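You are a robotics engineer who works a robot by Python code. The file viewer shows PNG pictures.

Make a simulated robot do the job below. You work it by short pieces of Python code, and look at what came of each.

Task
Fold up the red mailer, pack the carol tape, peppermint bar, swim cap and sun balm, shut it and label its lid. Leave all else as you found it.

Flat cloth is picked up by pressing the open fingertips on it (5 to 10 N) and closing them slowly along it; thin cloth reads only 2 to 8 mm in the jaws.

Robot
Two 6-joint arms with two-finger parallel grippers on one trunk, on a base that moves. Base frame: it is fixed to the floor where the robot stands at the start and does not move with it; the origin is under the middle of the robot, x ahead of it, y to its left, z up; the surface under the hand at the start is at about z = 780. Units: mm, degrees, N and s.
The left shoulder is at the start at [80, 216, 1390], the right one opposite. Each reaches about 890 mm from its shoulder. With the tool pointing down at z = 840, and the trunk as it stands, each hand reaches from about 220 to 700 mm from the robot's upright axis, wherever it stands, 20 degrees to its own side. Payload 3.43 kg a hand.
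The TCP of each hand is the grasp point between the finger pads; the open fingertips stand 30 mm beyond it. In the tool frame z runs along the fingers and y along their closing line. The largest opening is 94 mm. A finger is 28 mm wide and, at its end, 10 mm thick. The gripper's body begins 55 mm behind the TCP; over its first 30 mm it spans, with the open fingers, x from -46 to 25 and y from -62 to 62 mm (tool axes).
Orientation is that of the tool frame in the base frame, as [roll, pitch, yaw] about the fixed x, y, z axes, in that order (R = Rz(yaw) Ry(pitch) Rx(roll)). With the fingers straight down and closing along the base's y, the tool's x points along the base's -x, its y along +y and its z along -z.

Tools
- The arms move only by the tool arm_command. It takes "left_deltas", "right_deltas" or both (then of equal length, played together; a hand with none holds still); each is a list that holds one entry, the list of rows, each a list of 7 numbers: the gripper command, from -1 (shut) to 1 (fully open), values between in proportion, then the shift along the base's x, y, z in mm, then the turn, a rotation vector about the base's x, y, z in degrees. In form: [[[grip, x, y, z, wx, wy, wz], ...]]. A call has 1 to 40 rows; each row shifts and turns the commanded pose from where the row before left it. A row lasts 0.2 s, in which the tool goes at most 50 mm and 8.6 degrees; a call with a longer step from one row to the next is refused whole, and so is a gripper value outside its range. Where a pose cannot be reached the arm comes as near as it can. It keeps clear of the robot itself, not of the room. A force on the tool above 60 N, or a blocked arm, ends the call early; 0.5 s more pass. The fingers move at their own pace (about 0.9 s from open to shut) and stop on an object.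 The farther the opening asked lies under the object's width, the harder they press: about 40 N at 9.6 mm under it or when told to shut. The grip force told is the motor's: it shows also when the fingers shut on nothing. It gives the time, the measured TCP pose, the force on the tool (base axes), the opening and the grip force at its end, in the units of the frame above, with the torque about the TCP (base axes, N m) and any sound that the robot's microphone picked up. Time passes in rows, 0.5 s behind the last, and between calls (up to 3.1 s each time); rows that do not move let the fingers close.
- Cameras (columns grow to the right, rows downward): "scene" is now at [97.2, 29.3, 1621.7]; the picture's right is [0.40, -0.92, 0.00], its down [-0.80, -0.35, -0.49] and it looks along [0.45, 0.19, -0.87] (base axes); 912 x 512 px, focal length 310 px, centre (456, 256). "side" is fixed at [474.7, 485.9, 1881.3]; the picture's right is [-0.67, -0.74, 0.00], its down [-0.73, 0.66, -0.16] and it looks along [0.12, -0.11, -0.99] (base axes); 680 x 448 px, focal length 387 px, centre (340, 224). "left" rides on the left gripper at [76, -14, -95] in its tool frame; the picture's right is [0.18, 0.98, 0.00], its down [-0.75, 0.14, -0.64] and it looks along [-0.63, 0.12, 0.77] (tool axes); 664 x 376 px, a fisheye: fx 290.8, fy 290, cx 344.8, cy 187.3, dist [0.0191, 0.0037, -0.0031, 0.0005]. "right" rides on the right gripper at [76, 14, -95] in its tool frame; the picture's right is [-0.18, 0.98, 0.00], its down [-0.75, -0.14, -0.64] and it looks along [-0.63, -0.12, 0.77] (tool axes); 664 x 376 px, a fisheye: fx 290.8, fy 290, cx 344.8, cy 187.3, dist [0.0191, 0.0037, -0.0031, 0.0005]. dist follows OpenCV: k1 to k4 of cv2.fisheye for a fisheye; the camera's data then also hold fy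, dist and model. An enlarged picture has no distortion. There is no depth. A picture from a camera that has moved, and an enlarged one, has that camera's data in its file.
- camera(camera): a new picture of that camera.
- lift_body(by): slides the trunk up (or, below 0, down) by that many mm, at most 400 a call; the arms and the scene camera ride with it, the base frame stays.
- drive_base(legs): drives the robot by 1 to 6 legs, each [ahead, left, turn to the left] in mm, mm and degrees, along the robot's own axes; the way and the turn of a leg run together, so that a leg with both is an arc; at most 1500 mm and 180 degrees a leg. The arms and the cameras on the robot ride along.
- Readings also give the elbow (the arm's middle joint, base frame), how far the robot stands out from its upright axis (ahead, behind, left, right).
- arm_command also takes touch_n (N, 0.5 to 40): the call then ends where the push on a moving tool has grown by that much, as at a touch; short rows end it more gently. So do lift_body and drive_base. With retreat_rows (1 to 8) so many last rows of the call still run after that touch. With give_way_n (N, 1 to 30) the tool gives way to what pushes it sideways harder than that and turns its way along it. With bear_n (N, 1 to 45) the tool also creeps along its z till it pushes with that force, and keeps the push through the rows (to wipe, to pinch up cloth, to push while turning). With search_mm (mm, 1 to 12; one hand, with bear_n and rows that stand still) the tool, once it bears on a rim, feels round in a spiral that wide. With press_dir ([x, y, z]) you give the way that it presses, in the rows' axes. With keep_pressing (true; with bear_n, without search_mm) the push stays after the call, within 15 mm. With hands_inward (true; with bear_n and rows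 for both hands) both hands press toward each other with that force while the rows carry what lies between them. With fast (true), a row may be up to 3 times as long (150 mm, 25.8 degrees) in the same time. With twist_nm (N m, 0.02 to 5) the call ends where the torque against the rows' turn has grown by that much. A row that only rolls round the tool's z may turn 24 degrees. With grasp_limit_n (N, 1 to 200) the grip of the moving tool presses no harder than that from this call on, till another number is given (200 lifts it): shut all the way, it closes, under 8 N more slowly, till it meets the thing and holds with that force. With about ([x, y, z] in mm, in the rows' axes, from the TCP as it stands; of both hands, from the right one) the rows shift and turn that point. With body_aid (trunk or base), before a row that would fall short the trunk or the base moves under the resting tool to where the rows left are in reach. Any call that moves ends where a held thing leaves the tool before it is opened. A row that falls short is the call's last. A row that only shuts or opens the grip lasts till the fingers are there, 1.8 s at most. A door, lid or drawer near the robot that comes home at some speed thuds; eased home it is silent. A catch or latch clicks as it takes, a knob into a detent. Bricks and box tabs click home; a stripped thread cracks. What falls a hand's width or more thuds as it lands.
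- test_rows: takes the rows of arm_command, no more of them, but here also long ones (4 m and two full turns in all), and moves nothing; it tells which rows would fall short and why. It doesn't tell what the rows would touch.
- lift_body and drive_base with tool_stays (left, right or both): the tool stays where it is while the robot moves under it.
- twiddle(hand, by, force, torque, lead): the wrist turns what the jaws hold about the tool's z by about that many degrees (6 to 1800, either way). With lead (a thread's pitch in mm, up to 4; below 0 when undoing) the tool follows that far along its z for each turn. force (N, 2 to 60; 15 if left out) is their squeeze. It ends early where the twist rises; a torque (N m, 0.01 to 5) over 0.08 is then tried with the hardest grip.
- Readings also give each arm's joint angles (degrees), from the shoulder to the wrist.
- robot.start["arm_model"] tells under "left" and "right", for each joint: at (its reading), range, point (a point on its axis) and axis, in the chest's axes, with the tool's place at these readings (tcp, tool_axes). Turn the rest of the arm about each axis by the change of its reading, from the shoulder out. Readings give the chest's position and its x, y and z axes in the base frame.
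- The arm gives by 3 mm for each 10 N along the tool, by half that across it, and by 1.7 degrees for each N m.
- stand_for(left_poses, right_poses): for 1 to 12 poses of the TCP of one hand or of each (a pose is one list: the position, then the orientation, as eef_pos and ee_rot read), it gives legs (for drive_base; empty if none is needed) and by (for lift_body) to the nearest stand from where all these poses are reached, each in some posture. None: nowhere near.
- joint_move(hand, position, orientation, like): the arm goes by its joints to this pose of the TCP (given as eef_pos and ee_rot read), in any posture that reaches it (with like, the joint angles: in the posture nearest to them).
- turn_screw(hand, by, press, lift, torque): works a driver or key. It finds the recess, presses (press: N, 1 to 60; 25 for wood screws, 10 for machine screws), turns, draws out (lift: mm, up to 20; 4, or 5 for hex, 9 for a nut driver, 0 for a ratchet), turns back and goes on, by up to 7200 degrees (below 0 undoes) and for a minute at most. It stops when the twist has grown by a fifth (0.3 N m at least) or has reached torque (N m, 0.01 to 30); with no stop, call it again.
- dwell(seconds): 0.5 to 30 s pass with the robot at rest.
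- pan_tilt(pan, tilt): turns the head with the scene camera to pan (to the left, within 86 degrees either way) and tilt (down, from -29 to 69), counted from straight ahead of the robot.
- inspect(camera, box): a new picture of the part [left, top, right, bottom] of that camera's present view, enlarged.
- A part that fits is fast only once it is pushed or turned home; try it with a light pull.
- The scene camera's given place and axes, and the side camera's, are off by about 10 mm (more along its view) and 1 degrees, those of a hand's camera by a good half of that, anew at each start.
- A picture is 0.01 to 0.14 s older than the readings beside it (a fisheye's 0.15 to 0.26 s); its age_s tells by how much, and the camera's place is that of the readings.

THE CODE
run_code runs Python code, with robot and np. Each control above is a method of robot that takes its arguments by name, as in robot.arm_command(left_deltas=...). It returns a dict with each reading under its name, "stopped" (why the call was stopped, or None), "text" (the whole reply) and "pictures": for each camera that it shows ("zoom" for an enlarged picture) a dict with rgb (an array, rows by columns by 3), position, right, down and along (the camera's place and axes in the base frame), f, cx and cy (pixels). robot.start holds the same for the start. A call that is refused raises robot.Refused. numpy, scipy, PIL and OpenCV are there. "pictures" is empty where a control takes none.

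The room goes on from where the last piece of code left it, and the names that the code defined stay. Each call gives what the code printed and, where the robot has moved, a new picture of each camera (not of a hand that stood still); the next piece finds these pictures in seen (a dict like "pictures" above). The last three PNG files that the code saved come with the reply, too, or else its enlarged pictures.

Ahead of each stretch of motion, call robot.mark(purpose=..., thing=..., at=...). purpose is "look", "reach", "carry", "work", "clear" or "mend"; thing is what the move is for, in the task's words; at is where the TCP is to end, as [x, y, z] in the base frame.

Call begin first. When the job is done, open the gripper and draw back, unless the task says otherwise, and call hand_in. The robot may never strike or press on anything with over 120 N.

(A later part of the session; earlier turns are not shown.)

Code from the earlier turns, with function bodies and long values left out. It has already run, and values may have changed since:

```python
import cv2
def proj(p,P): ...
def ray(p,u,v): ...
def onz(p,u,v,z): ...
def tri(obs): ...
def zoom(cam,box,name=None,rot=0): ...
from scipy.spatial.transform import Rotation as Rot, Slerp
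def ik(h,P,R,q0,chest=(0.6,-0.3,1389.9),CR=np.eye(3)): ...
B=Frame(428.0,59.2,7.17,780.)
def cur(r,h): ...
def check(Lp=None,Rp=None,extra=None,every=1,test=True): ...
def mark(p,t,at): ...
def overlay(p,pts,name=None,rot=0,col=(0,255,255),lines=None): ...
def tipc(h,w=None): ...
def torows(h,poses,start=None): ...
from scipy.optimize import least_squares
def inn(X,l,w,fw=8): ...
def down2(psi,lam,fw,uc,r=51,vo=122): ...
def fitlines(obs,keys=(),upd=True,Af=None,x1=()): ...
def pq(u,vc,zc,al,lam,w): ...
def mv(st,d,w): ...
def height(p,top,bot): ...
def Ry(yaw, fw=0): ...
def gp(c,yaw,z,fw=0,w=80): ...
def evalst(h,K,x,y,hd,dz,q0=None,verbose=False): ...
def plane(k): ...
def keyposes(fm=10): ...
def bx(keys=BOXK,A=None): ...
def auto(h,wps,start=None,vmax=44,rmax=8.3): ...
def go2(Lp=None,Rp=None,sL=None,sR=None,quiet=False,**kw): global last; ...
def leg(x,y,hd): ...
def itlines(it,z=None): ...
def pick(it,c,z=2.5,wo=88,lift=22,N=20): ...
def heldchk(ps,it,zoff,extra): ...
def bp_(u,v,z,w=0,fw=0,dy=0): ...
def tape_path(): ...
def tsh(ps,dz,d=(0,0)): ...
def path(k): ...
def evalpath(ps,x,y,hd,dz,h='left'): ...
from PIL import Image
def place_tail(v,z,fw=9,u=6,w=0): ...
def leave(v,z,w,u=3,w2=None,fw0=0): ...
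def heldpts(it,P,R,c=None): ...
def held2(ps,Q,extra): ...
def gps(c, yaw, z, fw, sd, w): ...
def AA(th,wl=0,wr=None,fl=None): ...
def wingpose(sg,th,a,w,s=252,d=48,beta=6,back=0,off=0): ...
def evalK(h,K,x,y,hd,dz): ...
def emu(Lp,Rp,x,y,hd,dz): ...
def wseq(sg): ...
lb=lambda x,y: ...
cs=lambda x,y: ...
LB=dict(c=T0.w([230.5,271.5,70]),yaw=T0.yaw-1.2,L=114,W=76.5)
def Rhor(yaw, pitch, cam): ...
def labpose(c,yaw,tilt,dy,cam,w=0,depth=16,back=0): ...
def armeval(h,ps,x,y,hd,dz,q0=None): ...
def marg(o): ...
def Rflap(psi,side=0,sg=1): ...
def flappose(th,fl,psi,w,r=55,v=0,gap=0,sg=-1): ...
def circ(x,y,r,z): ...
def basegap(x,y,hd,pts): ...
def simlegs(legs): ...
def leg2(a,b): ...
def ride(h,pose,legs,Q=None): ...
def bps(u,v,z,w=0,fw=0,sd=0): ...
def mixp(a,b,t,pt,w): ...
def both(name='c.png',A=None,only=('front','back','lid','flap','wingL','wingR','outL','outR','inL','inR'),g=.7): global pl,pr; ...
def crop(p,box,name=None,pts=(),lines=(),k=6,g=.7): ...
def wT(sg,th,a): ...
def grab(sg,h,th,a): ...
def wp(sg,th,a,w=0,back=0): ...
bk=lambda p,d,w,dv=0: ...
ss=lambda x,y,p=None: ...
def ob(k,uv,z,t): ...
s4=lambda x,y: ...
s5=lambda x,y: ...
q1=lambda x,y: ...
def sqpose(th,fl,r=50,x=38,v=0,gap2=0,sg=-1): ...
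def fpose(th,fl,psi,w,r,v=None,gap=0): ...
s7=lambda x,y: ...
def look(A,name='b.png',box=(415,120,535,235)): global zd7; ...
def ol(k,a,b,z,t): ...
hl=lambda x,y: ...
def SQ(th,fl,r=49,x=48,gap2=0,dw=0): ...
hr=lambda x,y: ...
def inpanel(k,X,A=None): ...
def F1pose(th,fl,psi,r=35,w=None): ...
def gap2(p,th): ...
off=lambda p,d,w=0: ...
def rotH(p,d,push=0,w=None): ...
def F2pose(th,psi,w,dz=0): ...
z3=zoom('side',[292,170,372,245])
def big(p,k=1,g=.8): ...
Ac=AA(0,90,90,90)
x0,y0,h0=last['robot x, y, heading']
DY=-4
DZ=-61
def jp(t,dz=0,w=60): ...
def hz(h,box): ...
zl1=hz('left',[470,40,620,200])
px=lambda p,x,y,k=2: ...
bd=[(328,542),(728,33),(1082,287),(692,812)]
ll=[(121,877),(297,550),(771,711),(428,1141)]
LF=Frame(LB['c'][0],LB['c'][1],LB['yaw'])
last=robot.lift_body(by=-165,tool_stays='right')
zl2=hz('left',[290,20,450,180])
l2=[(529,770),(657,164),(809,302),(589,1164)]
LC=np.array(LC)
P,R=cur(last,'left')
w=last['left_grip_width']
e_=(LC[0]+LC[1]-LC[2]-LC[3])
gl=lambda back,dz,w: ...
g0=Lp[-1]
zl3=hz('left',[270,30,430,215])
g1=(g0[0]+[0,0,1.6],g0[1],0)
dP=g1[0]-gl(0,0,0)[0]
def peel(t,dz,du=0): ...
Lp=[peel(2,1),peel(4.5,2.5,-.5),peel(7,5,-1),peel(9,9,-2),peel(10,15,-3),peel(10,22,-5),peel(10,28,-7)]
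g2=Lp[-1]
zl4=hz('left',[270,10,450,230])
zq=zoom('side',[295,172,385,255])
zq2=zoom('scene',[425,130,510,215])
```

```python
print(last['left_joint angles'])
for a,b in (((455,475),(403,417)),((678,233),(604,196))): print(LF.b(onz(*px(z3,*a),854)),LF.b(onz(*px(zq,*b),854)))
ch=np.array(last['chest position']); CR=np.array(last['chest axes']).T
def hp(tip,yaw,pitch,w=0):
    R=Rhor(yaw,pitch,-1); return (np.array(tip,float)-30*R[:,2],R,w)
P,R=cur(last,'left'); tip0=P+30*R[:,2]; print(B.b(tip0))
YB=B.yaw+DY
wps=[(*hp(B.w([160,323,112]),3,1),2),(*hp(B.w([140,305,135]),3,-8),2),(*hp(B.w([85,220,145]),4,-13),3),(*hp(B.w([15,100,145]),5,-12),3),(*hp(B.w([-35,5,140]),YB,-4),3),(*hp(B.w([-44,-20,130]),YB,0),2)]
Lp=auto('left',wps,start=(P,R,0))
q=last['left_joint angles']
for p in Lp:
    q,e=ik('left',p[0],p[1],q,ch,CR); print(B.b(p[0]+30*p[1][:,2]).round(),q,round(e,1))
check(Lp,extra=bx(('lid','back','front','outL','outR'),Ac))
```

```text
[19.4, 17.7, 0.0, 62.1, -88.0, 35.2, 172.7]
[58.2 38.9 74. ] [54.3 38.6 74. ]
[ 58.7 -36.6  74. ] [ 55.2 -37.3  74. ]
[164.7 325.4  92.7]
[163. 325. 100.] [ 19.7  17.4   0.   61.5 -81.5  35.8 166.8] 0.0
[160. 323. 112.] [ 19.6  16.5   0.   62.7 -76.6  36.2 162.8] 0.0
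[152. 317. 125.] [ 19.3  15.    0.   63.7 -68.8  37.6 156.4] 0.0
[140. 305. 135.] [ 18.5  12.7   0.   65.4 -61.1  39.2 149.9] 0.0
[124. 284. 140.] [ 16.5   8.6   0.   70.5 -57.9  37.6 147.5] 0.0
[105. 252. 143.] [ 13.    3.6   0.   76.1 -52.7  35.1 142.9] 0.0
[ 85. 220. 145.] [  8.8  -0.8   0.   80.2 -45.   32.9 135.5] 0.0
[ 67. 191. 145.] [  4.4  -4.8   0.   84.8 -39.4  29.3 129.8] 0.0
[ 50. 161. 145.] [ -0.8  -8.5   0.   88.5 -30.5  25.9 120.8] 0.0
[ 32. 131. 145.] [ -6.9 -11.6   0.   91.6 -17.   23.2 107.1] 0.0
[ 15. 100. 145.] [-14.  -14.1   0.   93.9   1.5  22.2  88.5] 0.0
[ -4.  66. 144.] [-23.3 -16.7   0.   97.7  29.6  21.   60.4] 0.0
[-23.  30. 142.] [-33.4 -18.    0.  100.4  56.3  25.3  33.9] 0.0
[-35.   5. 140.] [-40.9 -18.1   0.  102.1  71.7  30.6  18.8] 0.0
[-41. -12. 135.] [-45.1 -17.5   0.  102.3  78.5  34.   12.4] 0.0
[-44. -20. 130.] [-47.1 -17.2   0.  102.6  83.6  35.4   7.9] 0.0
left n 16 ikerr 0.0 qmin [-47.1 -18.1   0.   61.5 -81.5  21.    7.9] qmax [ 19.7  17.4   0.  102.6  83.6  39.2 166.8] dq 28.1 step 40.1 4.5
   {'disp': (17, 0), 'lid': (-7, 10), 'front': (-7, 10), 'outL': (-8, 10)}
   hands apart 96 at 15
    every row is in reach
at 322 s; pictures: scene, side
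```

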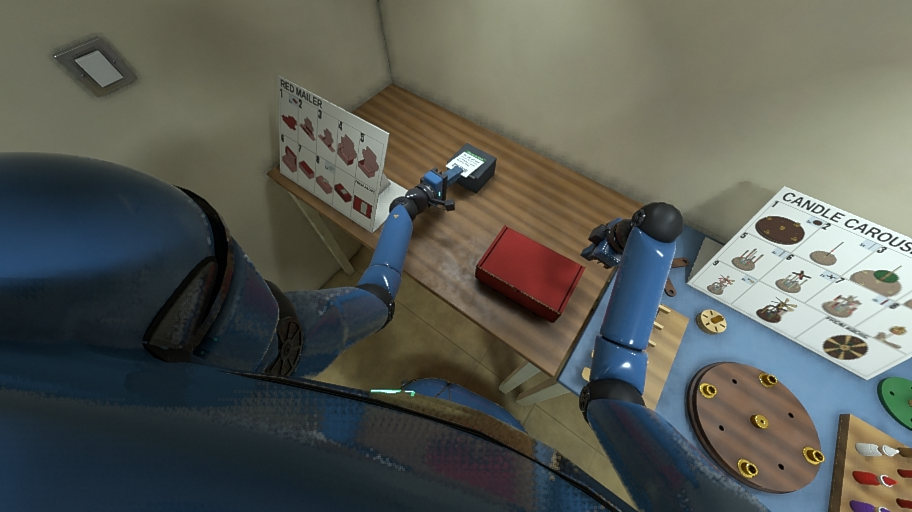

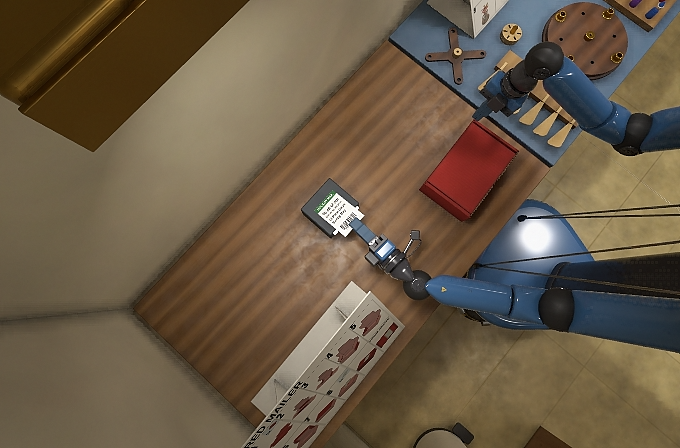

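```python
wps=[(*hp(B.w([160,323,112]),3,1),2),(*hp(B.w([138,308,140]),3,-7),2),(*hp(B.w([80,265,155]),3,-10),3)]
Lp=auto('left',wps,start=(P,R,0)); check(Lp,extra=bx(('lid','back','front','outL','outR'),Ac))
mark('carry','label',hp(B.w([-44,-20,95]),YB,10)[0]); go2(Lp); g3=Lp[-1]; print(last['left_joint angles'])
zl5=hz('left',[270,10,450,230]); Image.fromarray(big(zl5,2)).save('c.png')
P,R=cur(last,'left'); c_=P+70*R[:,2]
pd=robot.camera(camera='side')['pictures']['side']; ps=robot.camera(camera='scene')['pictures']['scene']
def zat(cam,X,r):
    p=robot.camera(camera=cam)['pictures'][cam]; q=proj(p,X); return zoom(cam,[int(q[0]-r),int(q[1]-r),int(q[0]+r),int(q[1]+r)])
zq=zat('side',c_,40); Image.fromarray(big(zq,2)).save('b.png')
zq2=zat('scene',c_,45); Image.fromarray(big(zq2,2)).save('a.png')
```

```text
left n 7 ikerr 0.0 qmin [ 16.9   0.    0.   61.4 -81.4  35.8 154.2] qmax [ 19.7  17.4   0.   83.4 -63.1  38.3 166.7] dq 6.6 step 31.4 4.0
   {'disp': (17, 0)}
   hands apart 282 at 6
    every row is in reach
left tcp [479.6 273.5 931.3] tip(box) [ 81.  267.6 156.6] rot [-79.9  -0.2 -87.4] F(box) [-0.2  0.6  0.2] w 0.3 gf 5.6
right tcp [ 565.9 -100.2  929.7] tip(box) [  73.2 -104.4  121. ] rot [-170.1   13.7  -78. ] F(box) [-0.4  0.4 -1.4] w 0.0 gf 0.0
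stopped: None | t 324.3 | chest [-14.4, -171.0, 1329.1] | left joints allow a turn about the tool's z of: [320.0, -10.0] stops so far: 3, the hardest at 76 N
[17.1, 0.2, 0.0, 83.5, -63.7, 36.6, 154.9]
at 324 s; pictures: scene, left, side, c.png, b.png, a.png
```

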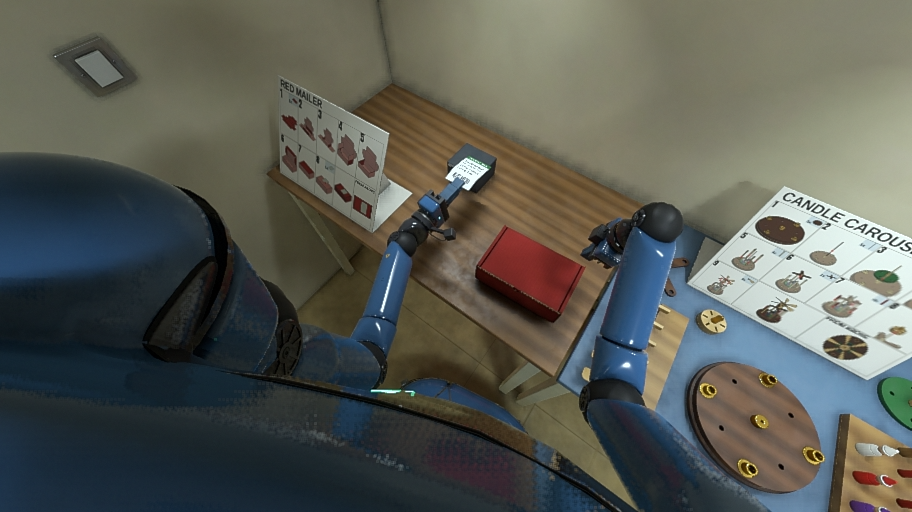

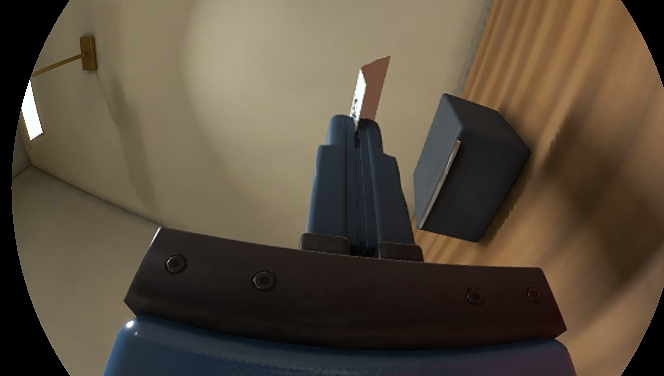

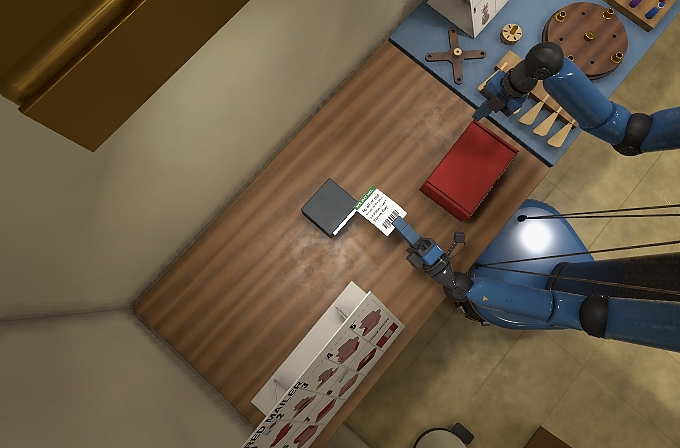

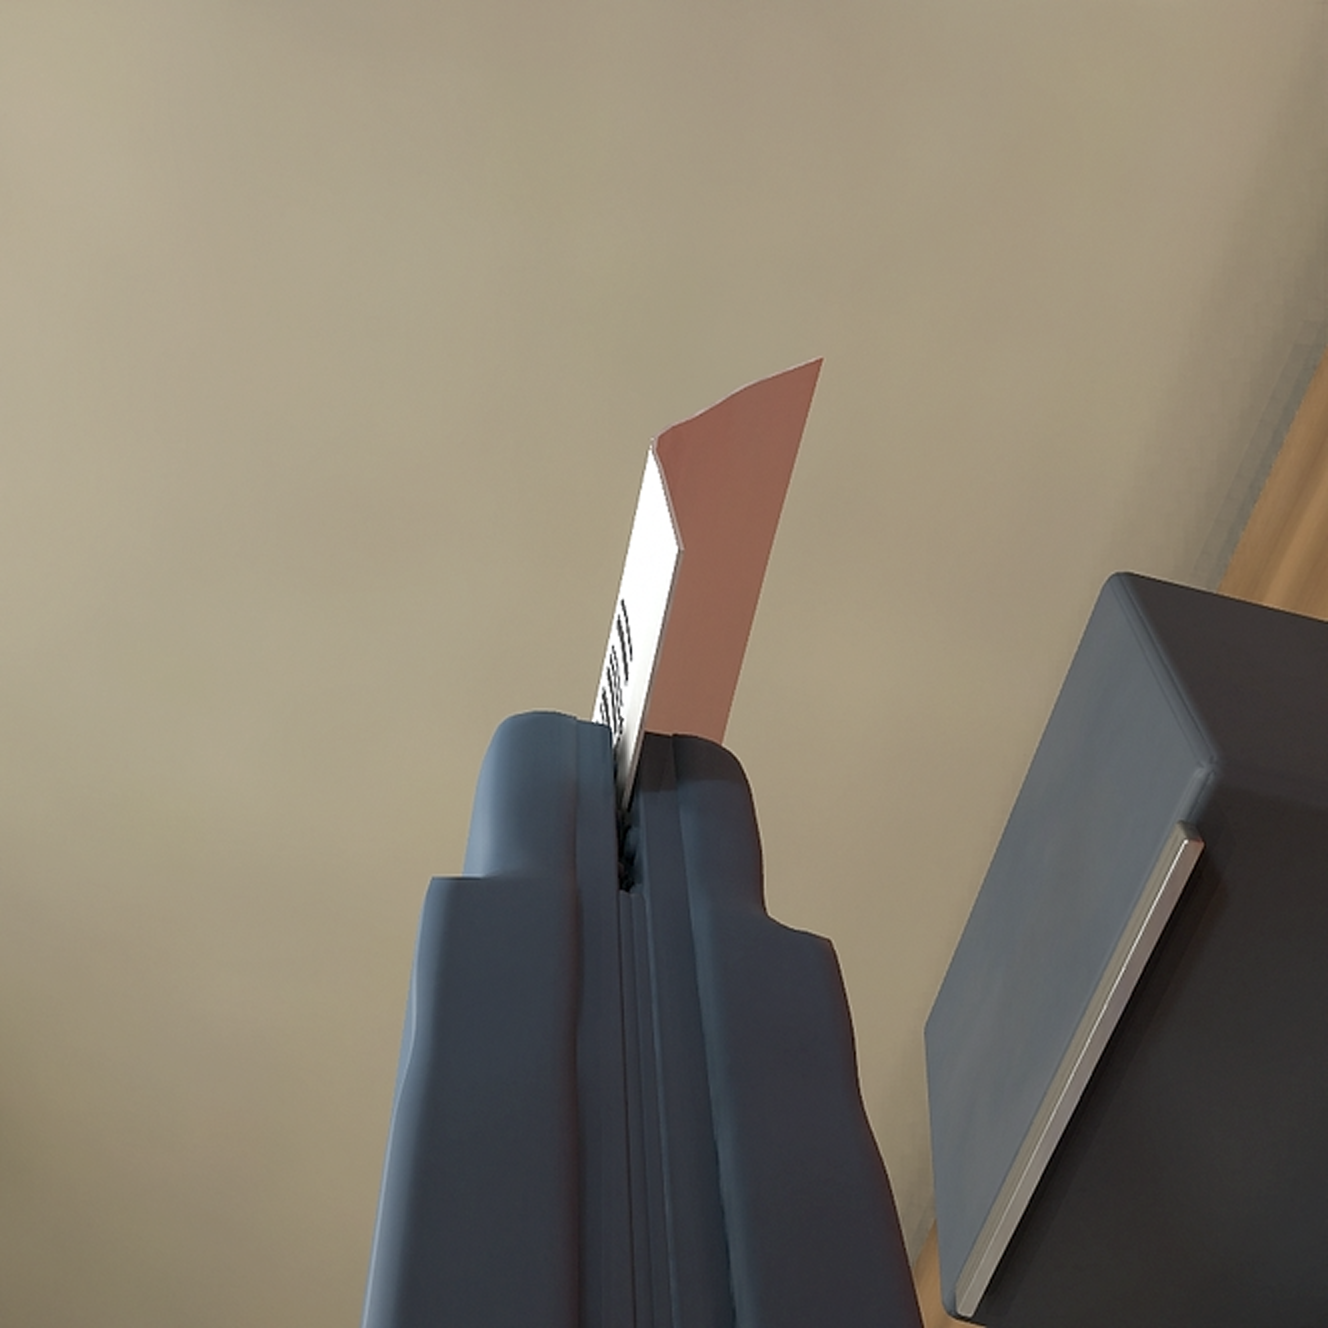

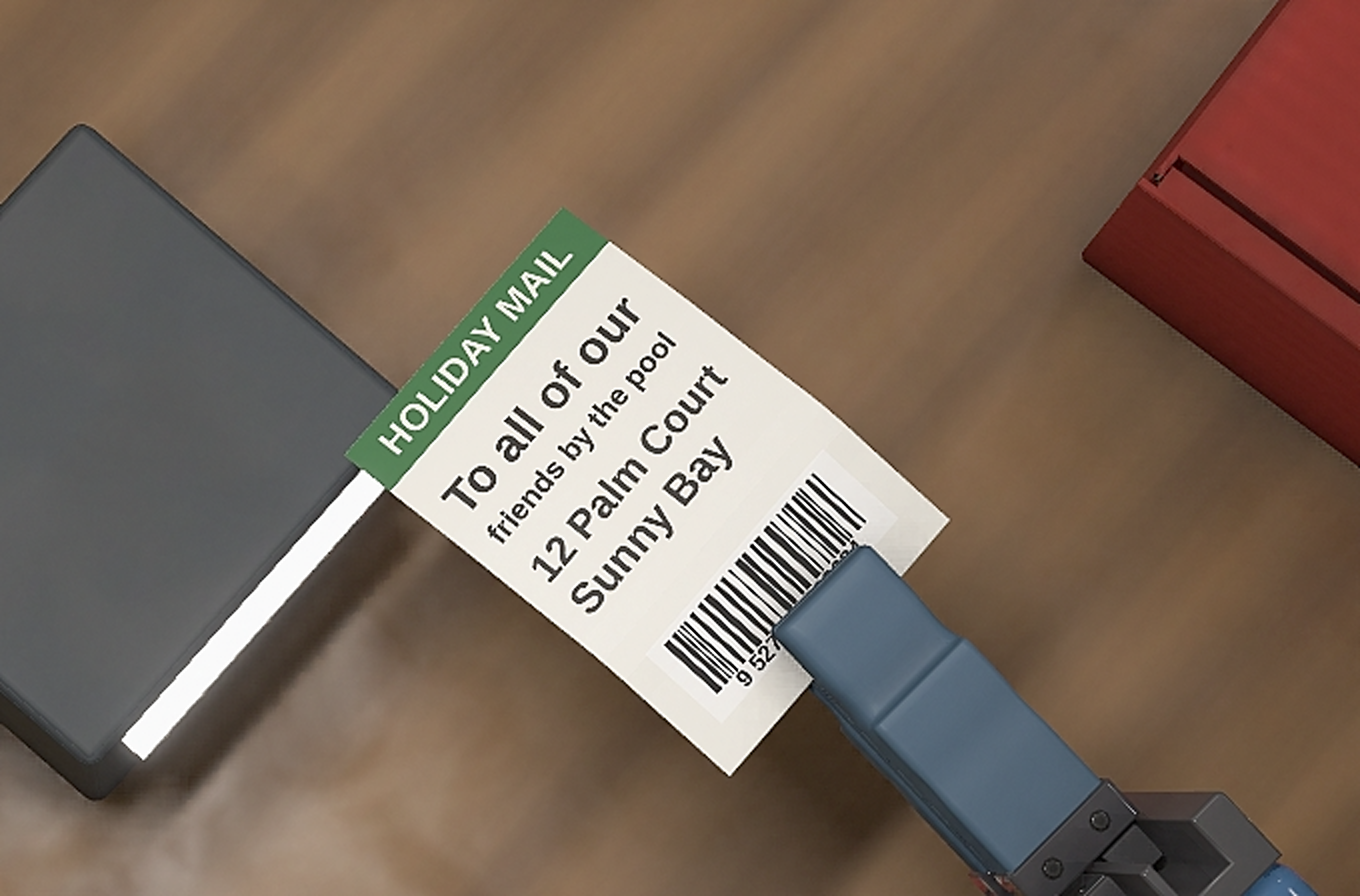

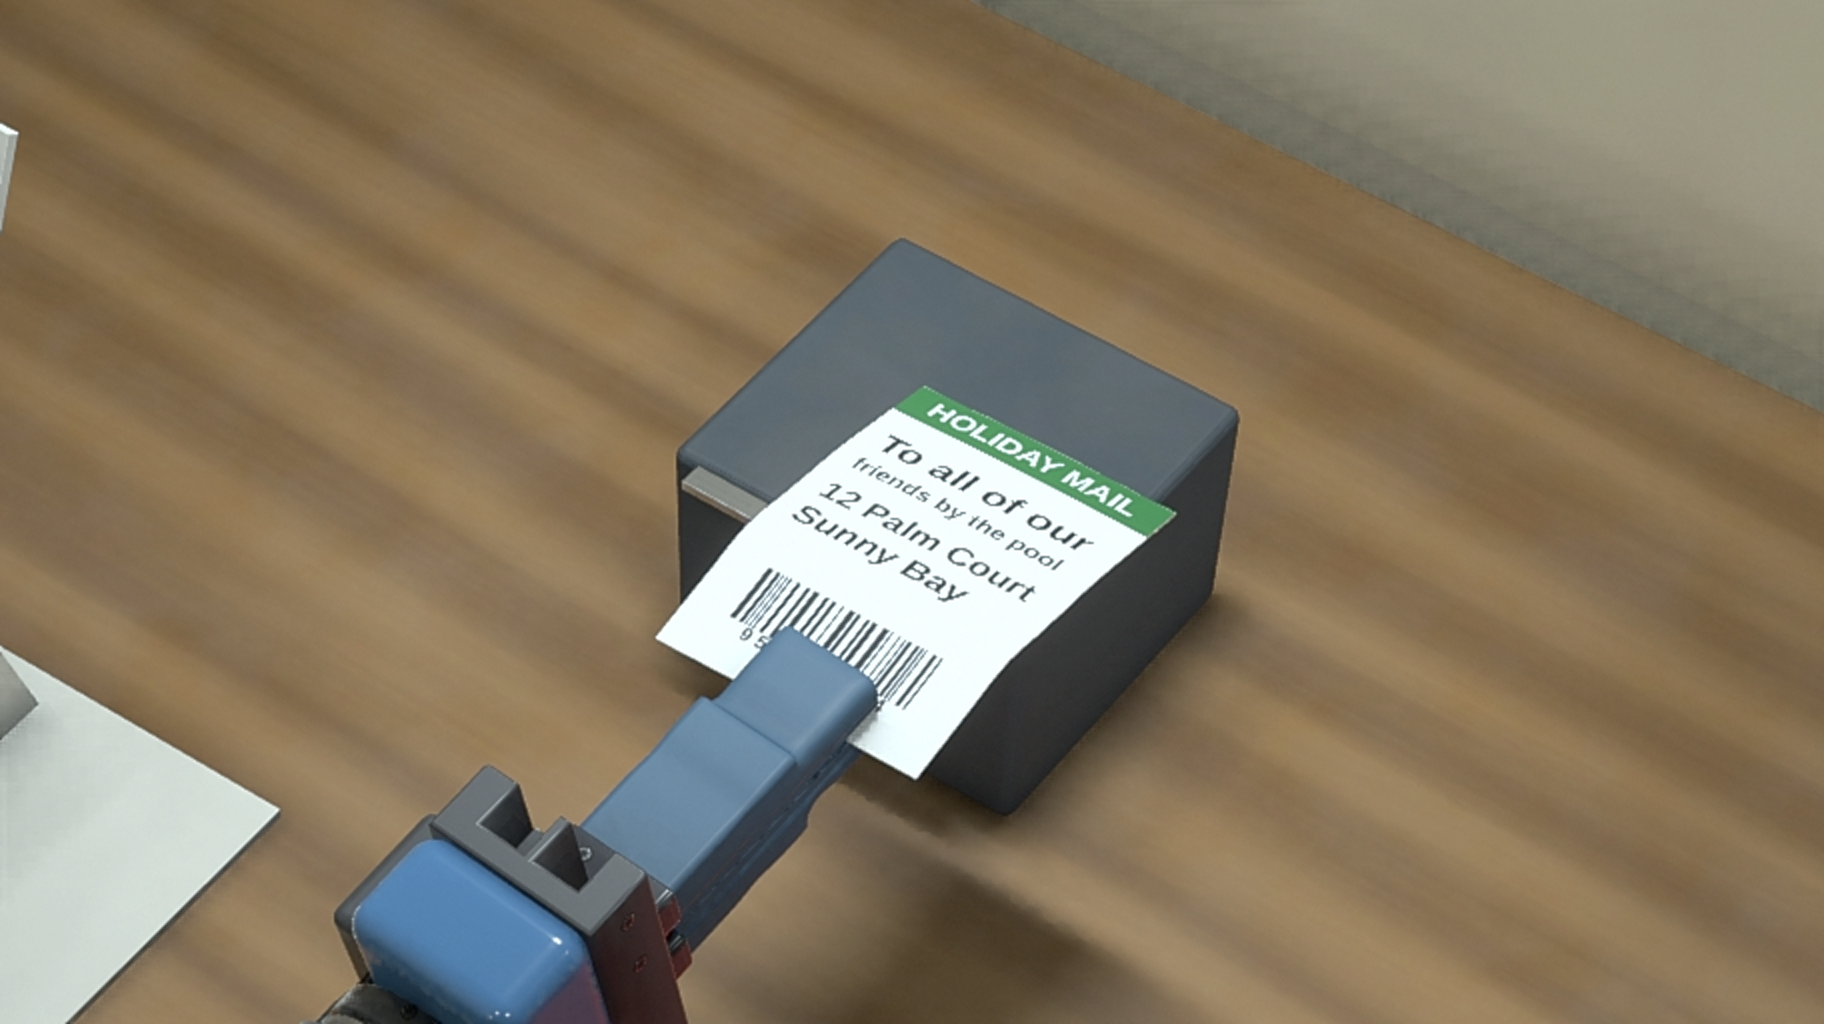

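```python
P,R=cur(last,'left'); tip=P+30*R[:,2]
Rlab=R@Rhor(DY,0,-1).T      # label's held segment axes (x along label, y left, z up)
def labpt(p,x,y,side=-38.2):
    _,a,b=px(p,x,y); D=ray(p,a,b)@Rlab; o=(np.array(p['position'])-tip)@Rlab; t=(side-o[1])/D[1]; return o+t*D
for s in (-38.2,-37,-39.5):
    print(s,[labpt(zl5,*q,s).round(1).tolist() for q in ((682,549),(655,437),(745,388),(823,358))])
# fixed cameras, by the near corners (offset removed)
for pic,cs,tp in ((zq,[(345,455),(563,207),(949,519),(731,775)],[(775,631),(866,546)]),(zq2,[(924,386),(1176,514),(918,779),(656,637)],[(787,626),(875,683)])):
    def hit(q,z):
        _,a,b=px(pic,*q); D=ray(pic,a,b)@Rlab; o=(np.array(pic['position'])-tip)@Rlab; return o+(z-o[2])/D[2]*D
    n=[hit(cs[2],0),hit(cs[3],0)]; print('near',np.round(n,1).tolist(),'tips',[hit(q,7).round(1).tolist() for q in tp])
    for z in (-20,-25,-30): print('  far',z,[hit(q,z).round(1).tolist() for q in cs[:2]])
```

```text
-38.2 [[-14.6, -38.2, 1.7], [22.6, -38.2, 1.3], [57.7, -38.2, -11.5], [91.4, -38.2, -26.1]]
-37 [[-9.9, -37.0, 1.1], [28.7, -37.0, 0.6], [65.3, -37.0, -12.7], [100.4, -37.0, -27.9]]
-39.5 [[-19.6, -39.5, 2.4], [15.9, -39.5, 2.0], [49.4, -39.5, -10.2], [81.7, -39.5, -24.2]]
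near [[-15.2, -32.4, 0.0], [-16.1, 43.2, 0.0]] tips [[-1.2, 14.2, 7.0], [-4.0, -13.6, 7.0]]
  far -20 [[93.2, 45.3, -20.0], [93.9, -29.8, -20.0]]
  far -25 [[92.9, 44.5, -25.0], [93.5, -31.0, -25.0]]
  far -30 [[92.6, 43.7, -30.0], [93.2, -32.2, -30.0]]
near [[-19.5, -43.6, 0.0], [-18.7, 32.2, 0.0]] tips [[-4.0, 3.4, 7.0], [-6.5, -23.4, 7.0]]
  far -20 [[86.3, 28.0, -20.0], [85.0, -46.9, -20.0]]
  far -25 [[89.4, 30.6, -25.0], [88.2, -44.8, -25.0]]
  far -30 [[92.6, 33.2, -30.0], [91.4, -42.7, -30.0]]
at 324 s; pictures: none, as the robot has not moved
```

```python
YB=5.6
wps=[(*hp(B.w([15,205,158]),3,-12),3),(*hp(B.w([-28,110,152]),4,-12),4),(*hp(B.w([-38,20,136]),YB,-5),4),(*hp(B.w([-39,-22,119]),YB,0),3)]
Lp=auto('left',wps,start=g3); q=last['left_joint angles']
for p in Lp:
    q,e=ik('left',p[0],p[1],q,ch,CR); Rl_=p[1]@Rhor(DY,0,-1).T; t_=p[0]+30*p[1][:,2]; print(B.b(t_).round(),q,'far end',B.b(t_+Rl_@[92,0,-28]).round())
check(Lp,extra=bx(('lid','back','front','outL','outR'),Ac)); print(armeval('left',Lp,*ch[:2],h0,DZ,last['left_joint angles'])[:,3:5].min(0))
```

```text
[ 66. 254. 156.] [ 16.2  -2.5   0.   85.9 -61.5  35.9 152.6] far end [162. 248. 145.]
[ 38. 230. 157.] [ 14.1  -8.    0.   91.2 -58.5  34.6 149.8] far end [133. 224. 148.]
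[ 15. 205. 158.] [ 10.9 -12.6   0.   95.  -53.4  32.6 144.5] far end [111. 199. 150.]
[  1. 182. 157.] [  6.6 -15.6   0.   97.4 -47.4  29.6 138.1] far end [ 97. 176. 149.]
[-11. 158. 156.] [  1.4 -18.2   0.   99.2 -38.   26.6 128.4] far end [ 85. 153. 148.]
[-21. 134. 154.] [ -4.8 -20.1   0.  100.2 -24.5  24.  114.7] far end [ 74. 129. 146.]
[-28. 110. 152.] [-11.5 -21.    0.  100.4  -7.5  22.8  97.6] far end [ 68. 106. 144.]
[-32.  86. 149.] [-18.6 -21.5   0.  101.5  12.8  20.8  77.2] far end [ 64.  82. 138.]
[-34.  62. 145.] [-25.7 -21.3   0.  101.9  34.4  21.5  55.8] far end [ 61.  59. 131.]
[-37.  39. 141.] [-32.1 -20.5   0.  102.   51.3  24.2  39. ] far end [ 58.  37. 124.]
[-38.  20. 136.] [-37.2 -19.6   0.  101.7  62.9  27.4  27.7] far end [ 56.  18. 116.]
[-39.   2. 130.] [-41.3 -18.3   0.  100.9  70.3  30.4  20.7] far end [ 55.  -0. 107.]
[-39. -15. 123.] [-44.6 -16.9   0.   99.8  75.8  32.9  15.8] far end [ 54. -16.  97.]
[-39. -22. 119.] [-46.  -16.4   0.  100.   80.3  33.7  11.6] far end [ 53. -23.  91.]
left n 14 ikerr 0.0 qmin [-46.  -21.5   0.   86.  -61.5  20.8  11.6] qmax [ 16.2  -2.6   0.  102.   80.3  35.9 152.6] dq 21.6 step 37.0 1.8
   {'lid': (26, 5), 'front': (21, 5), 'outL': (19, 5)}
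   hands apart 102 at 13
    every row is in reach
[207.8 207.4]
at 324 s; pictures: scene, side
```

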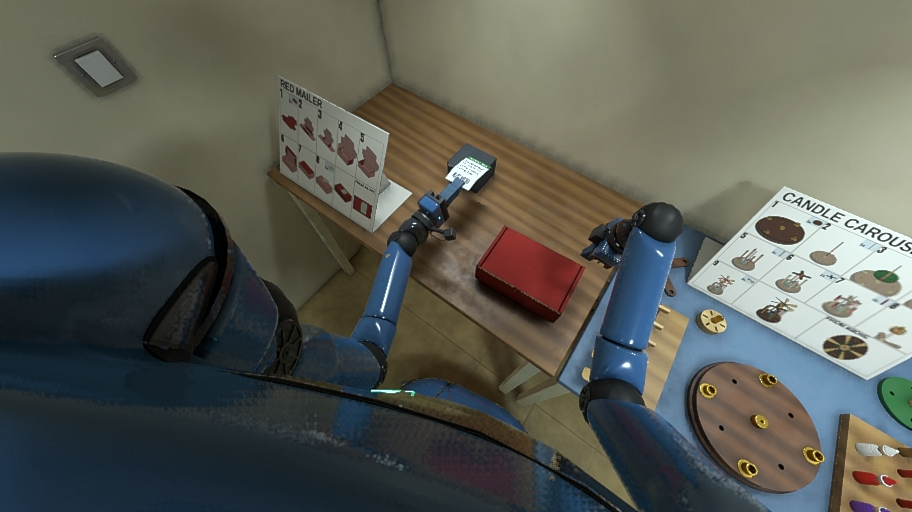

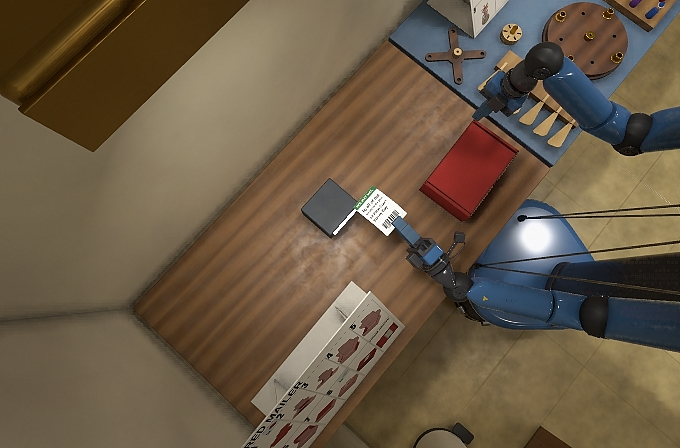

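```python
mark('carry','label',hp(B.w([-43,-22,91]),YB,7)[0]); go2(Lp,sL=g3); g4=Lp[-1]; print(last['left_joint angles'])
zd2=zoom('side',[412,115,525,228]); Image.fromarray(big(zd2,2,.7)).save('b.png')
zs2=zoom('scene',[468,220,592,328]); Image.fromarray(big(zs2,2,.7)).save('a.png')
both(A=Ac,only=('front','back','lid','outL','outR'))
```

```text
left tcp [413.1 -35.6 900.2] tip(box) [-40.3 -22.8 120.3] rot [-89.9   0.1 -84.6] F(box) [ 0.3 -0.4 -0.3] w 0.4 gf 5.2
right tcp [ 565.6 -100.4  929.8] tip(box) [  73.  -104.5  121.1] rot [-170.    13.7  -78. ] F(box) [-0.2  0.3  0.1] w 0.0 gf 0.2
stopped: None | t 327.6 | chest [-14.7, -171.2, 1329.1] | left joints allow a turn about the tool's z of: [180.0, -160.0] stops so far: 3, the hardest at 76 N
[-46.3, -16.2, 0.0, 99.6, 79.7, 33.8, 12.0]
at 328 s; pictures: scene, left, side, b.png, a.png, c.png
```

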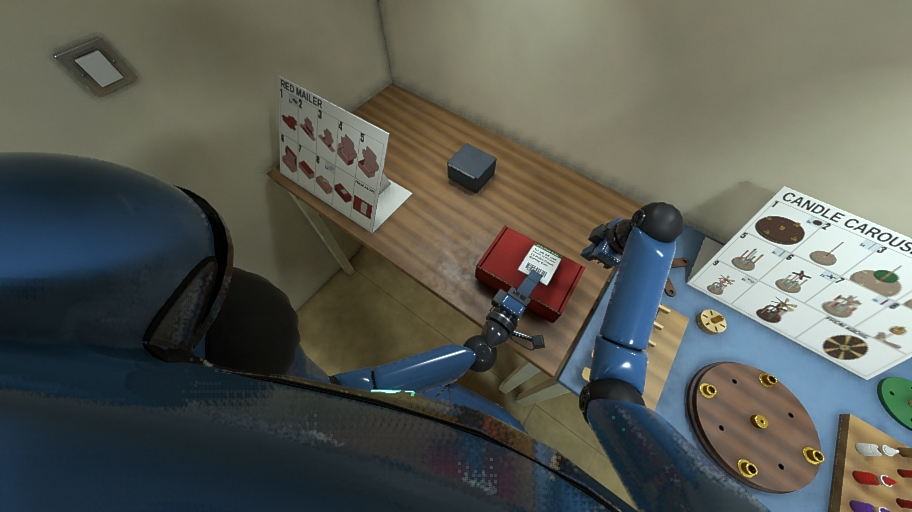

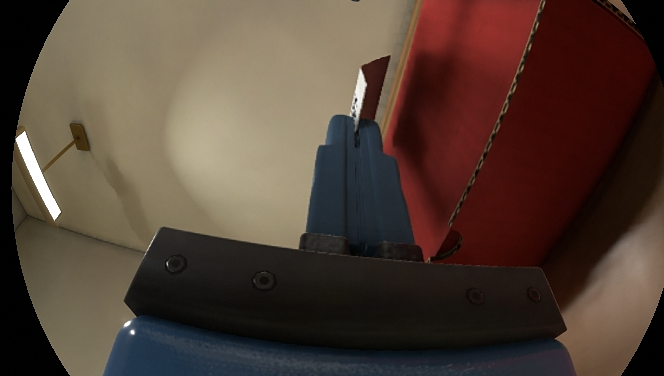

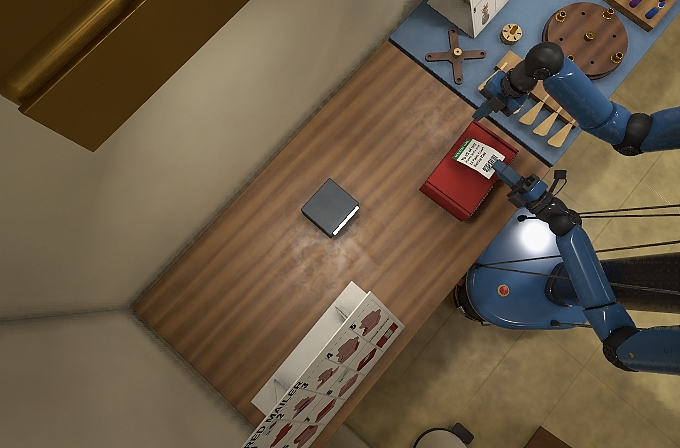

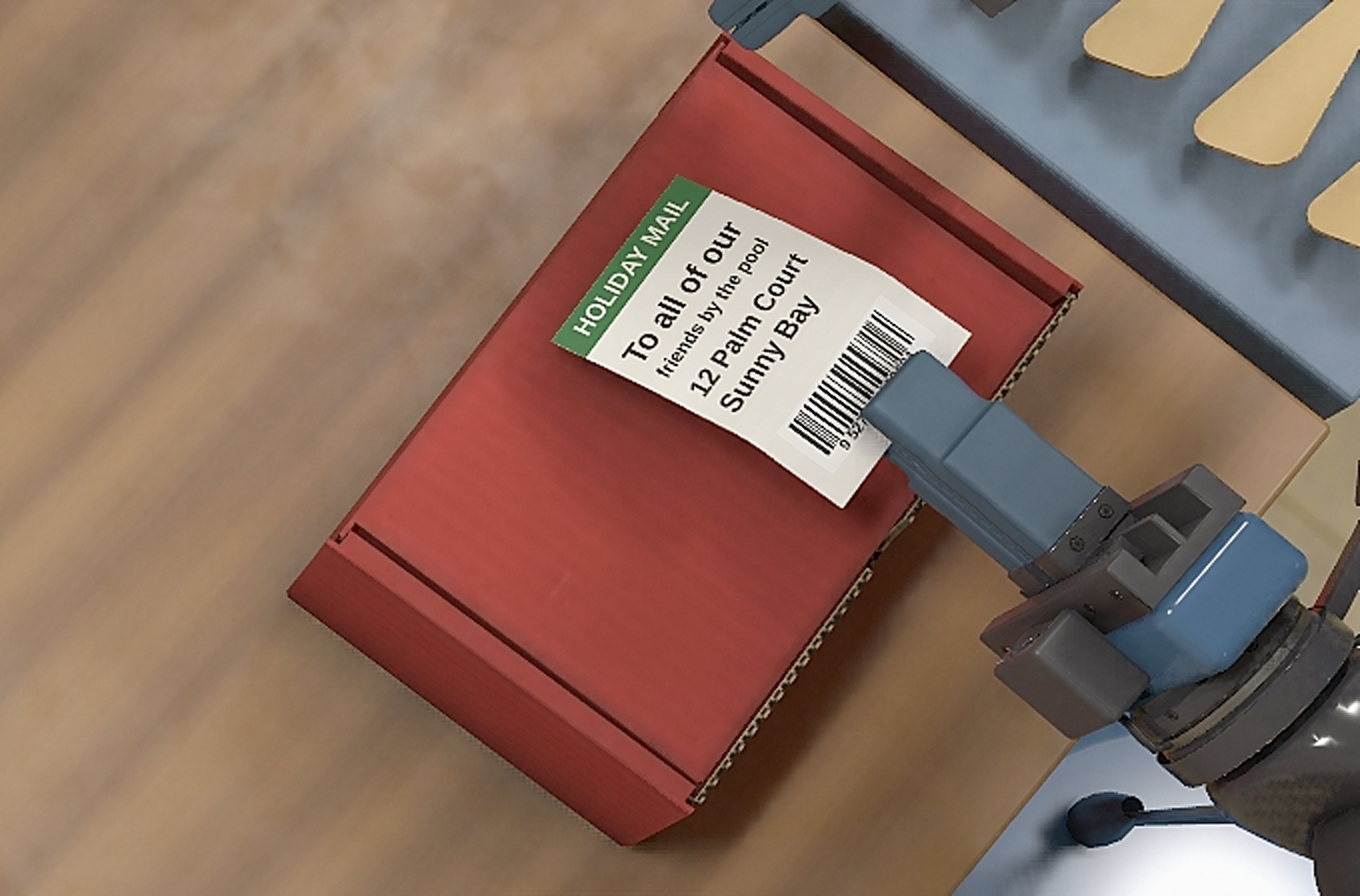

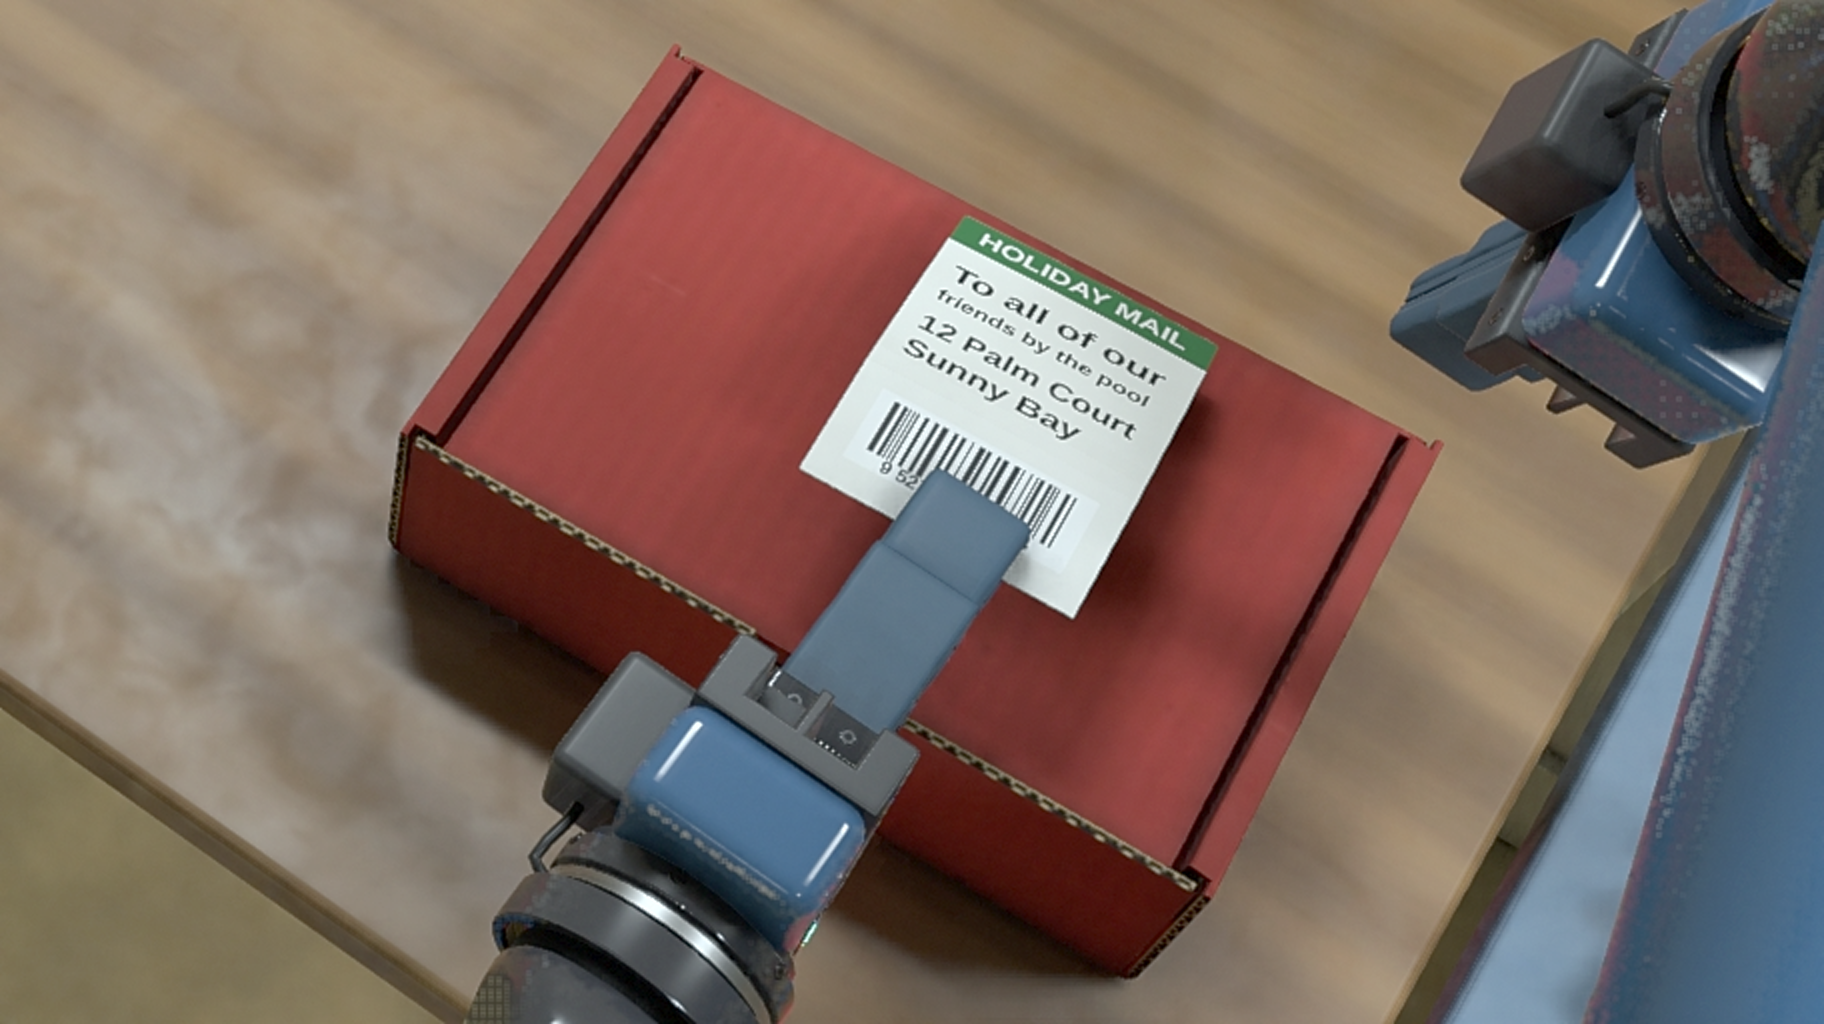

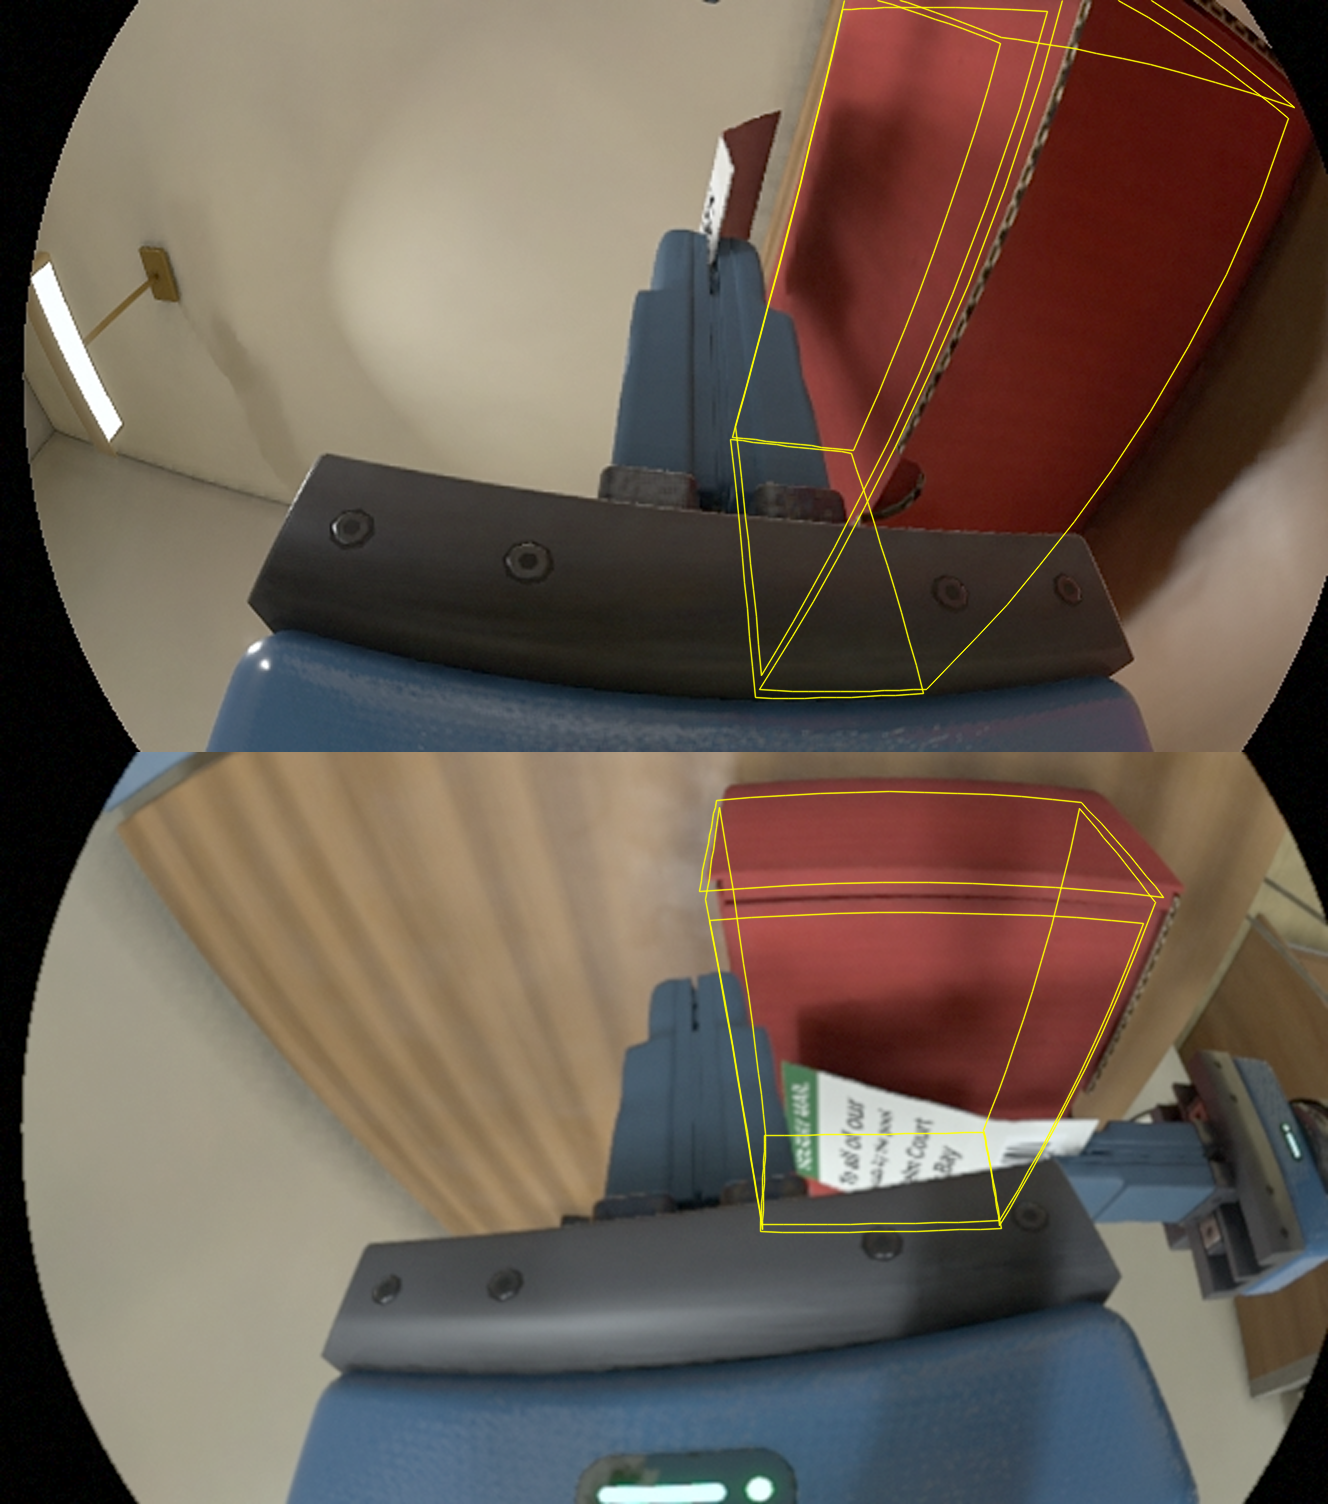

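```python
CB=np.array([[77,119.5,76],[77,-119.5,76],[-77,-119.5,76],[-77,119.5,76]],float)
def reg(p,cs):
    def mk(x):
        q=dict(p); M=Rot.from_euler('z',x[3],degrees=True).as_matrix()@B.R.T
        q['position']=M@(np.array(p['position'])-B.o)+x[:3]
        for k in ('right','down','along'): q[k]=M@np.array(p[k])
        return q
    s=least_squares(lambda x:((proj(mk(x),CB)+.5)*2-.5-np.array(cs)).ravel(),np.zeros(4)); print('reg',s.x,s.fun.round(0)); return mk(s.x)
rs=reg(zs2,[(675,44),(1443,442),(1216,892),(402,430)]); rd=reg(zd2,bd)
Ls=[(965,215),(1218,344),(1074,619),(799,468)]; Ld=[(551,343),(679,175),(972,334),(844,508)]; Q=[]
for a,b in zip(Ls,Ld):
    X,r=tri([px(rs,*a),px(rd,*b)]); Q.append(X); print(X,np.round(r,1))
Q=np.array(Q); print('near mid',Q[2:].mean(0),'far mid',Q[:2].mean(0),'yaw',np.degrees(np.arctan2(*(Q[:2].mean(0)-Q[2:].mean(0))[[1,0]])),np.degrees(np.arctan2(*((Q[1]-Q[0]+Q[2]-Q[3])*[1,-1,1])[[0,1]])))
```

```text
reg [8.6 6.2 8.4 1.8] [ 1. -0.  1. -3. -3.  2.  1.  2.]
reg [5.1 2.3 9.9 0.8] [ 1. -1. -2. -0.  2.  1. -0. -0.]
[58.9 20.5 92.3] [0.1 0.1]
[ 59.2 -55.7  93.4] [0.5 0.5]
[-50.2 -57.2 119. ] [0.6 0.6]
[-50.9  19.6 119.7] [0.5 0.5]
near mid [-50.6 -18.8 119.3] far mid [ 59.1 -17.6  92.8] yaw 0.6410851644522795 0.35097060152228526
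at 328 s; pictures: none, as the robot has not moved
```

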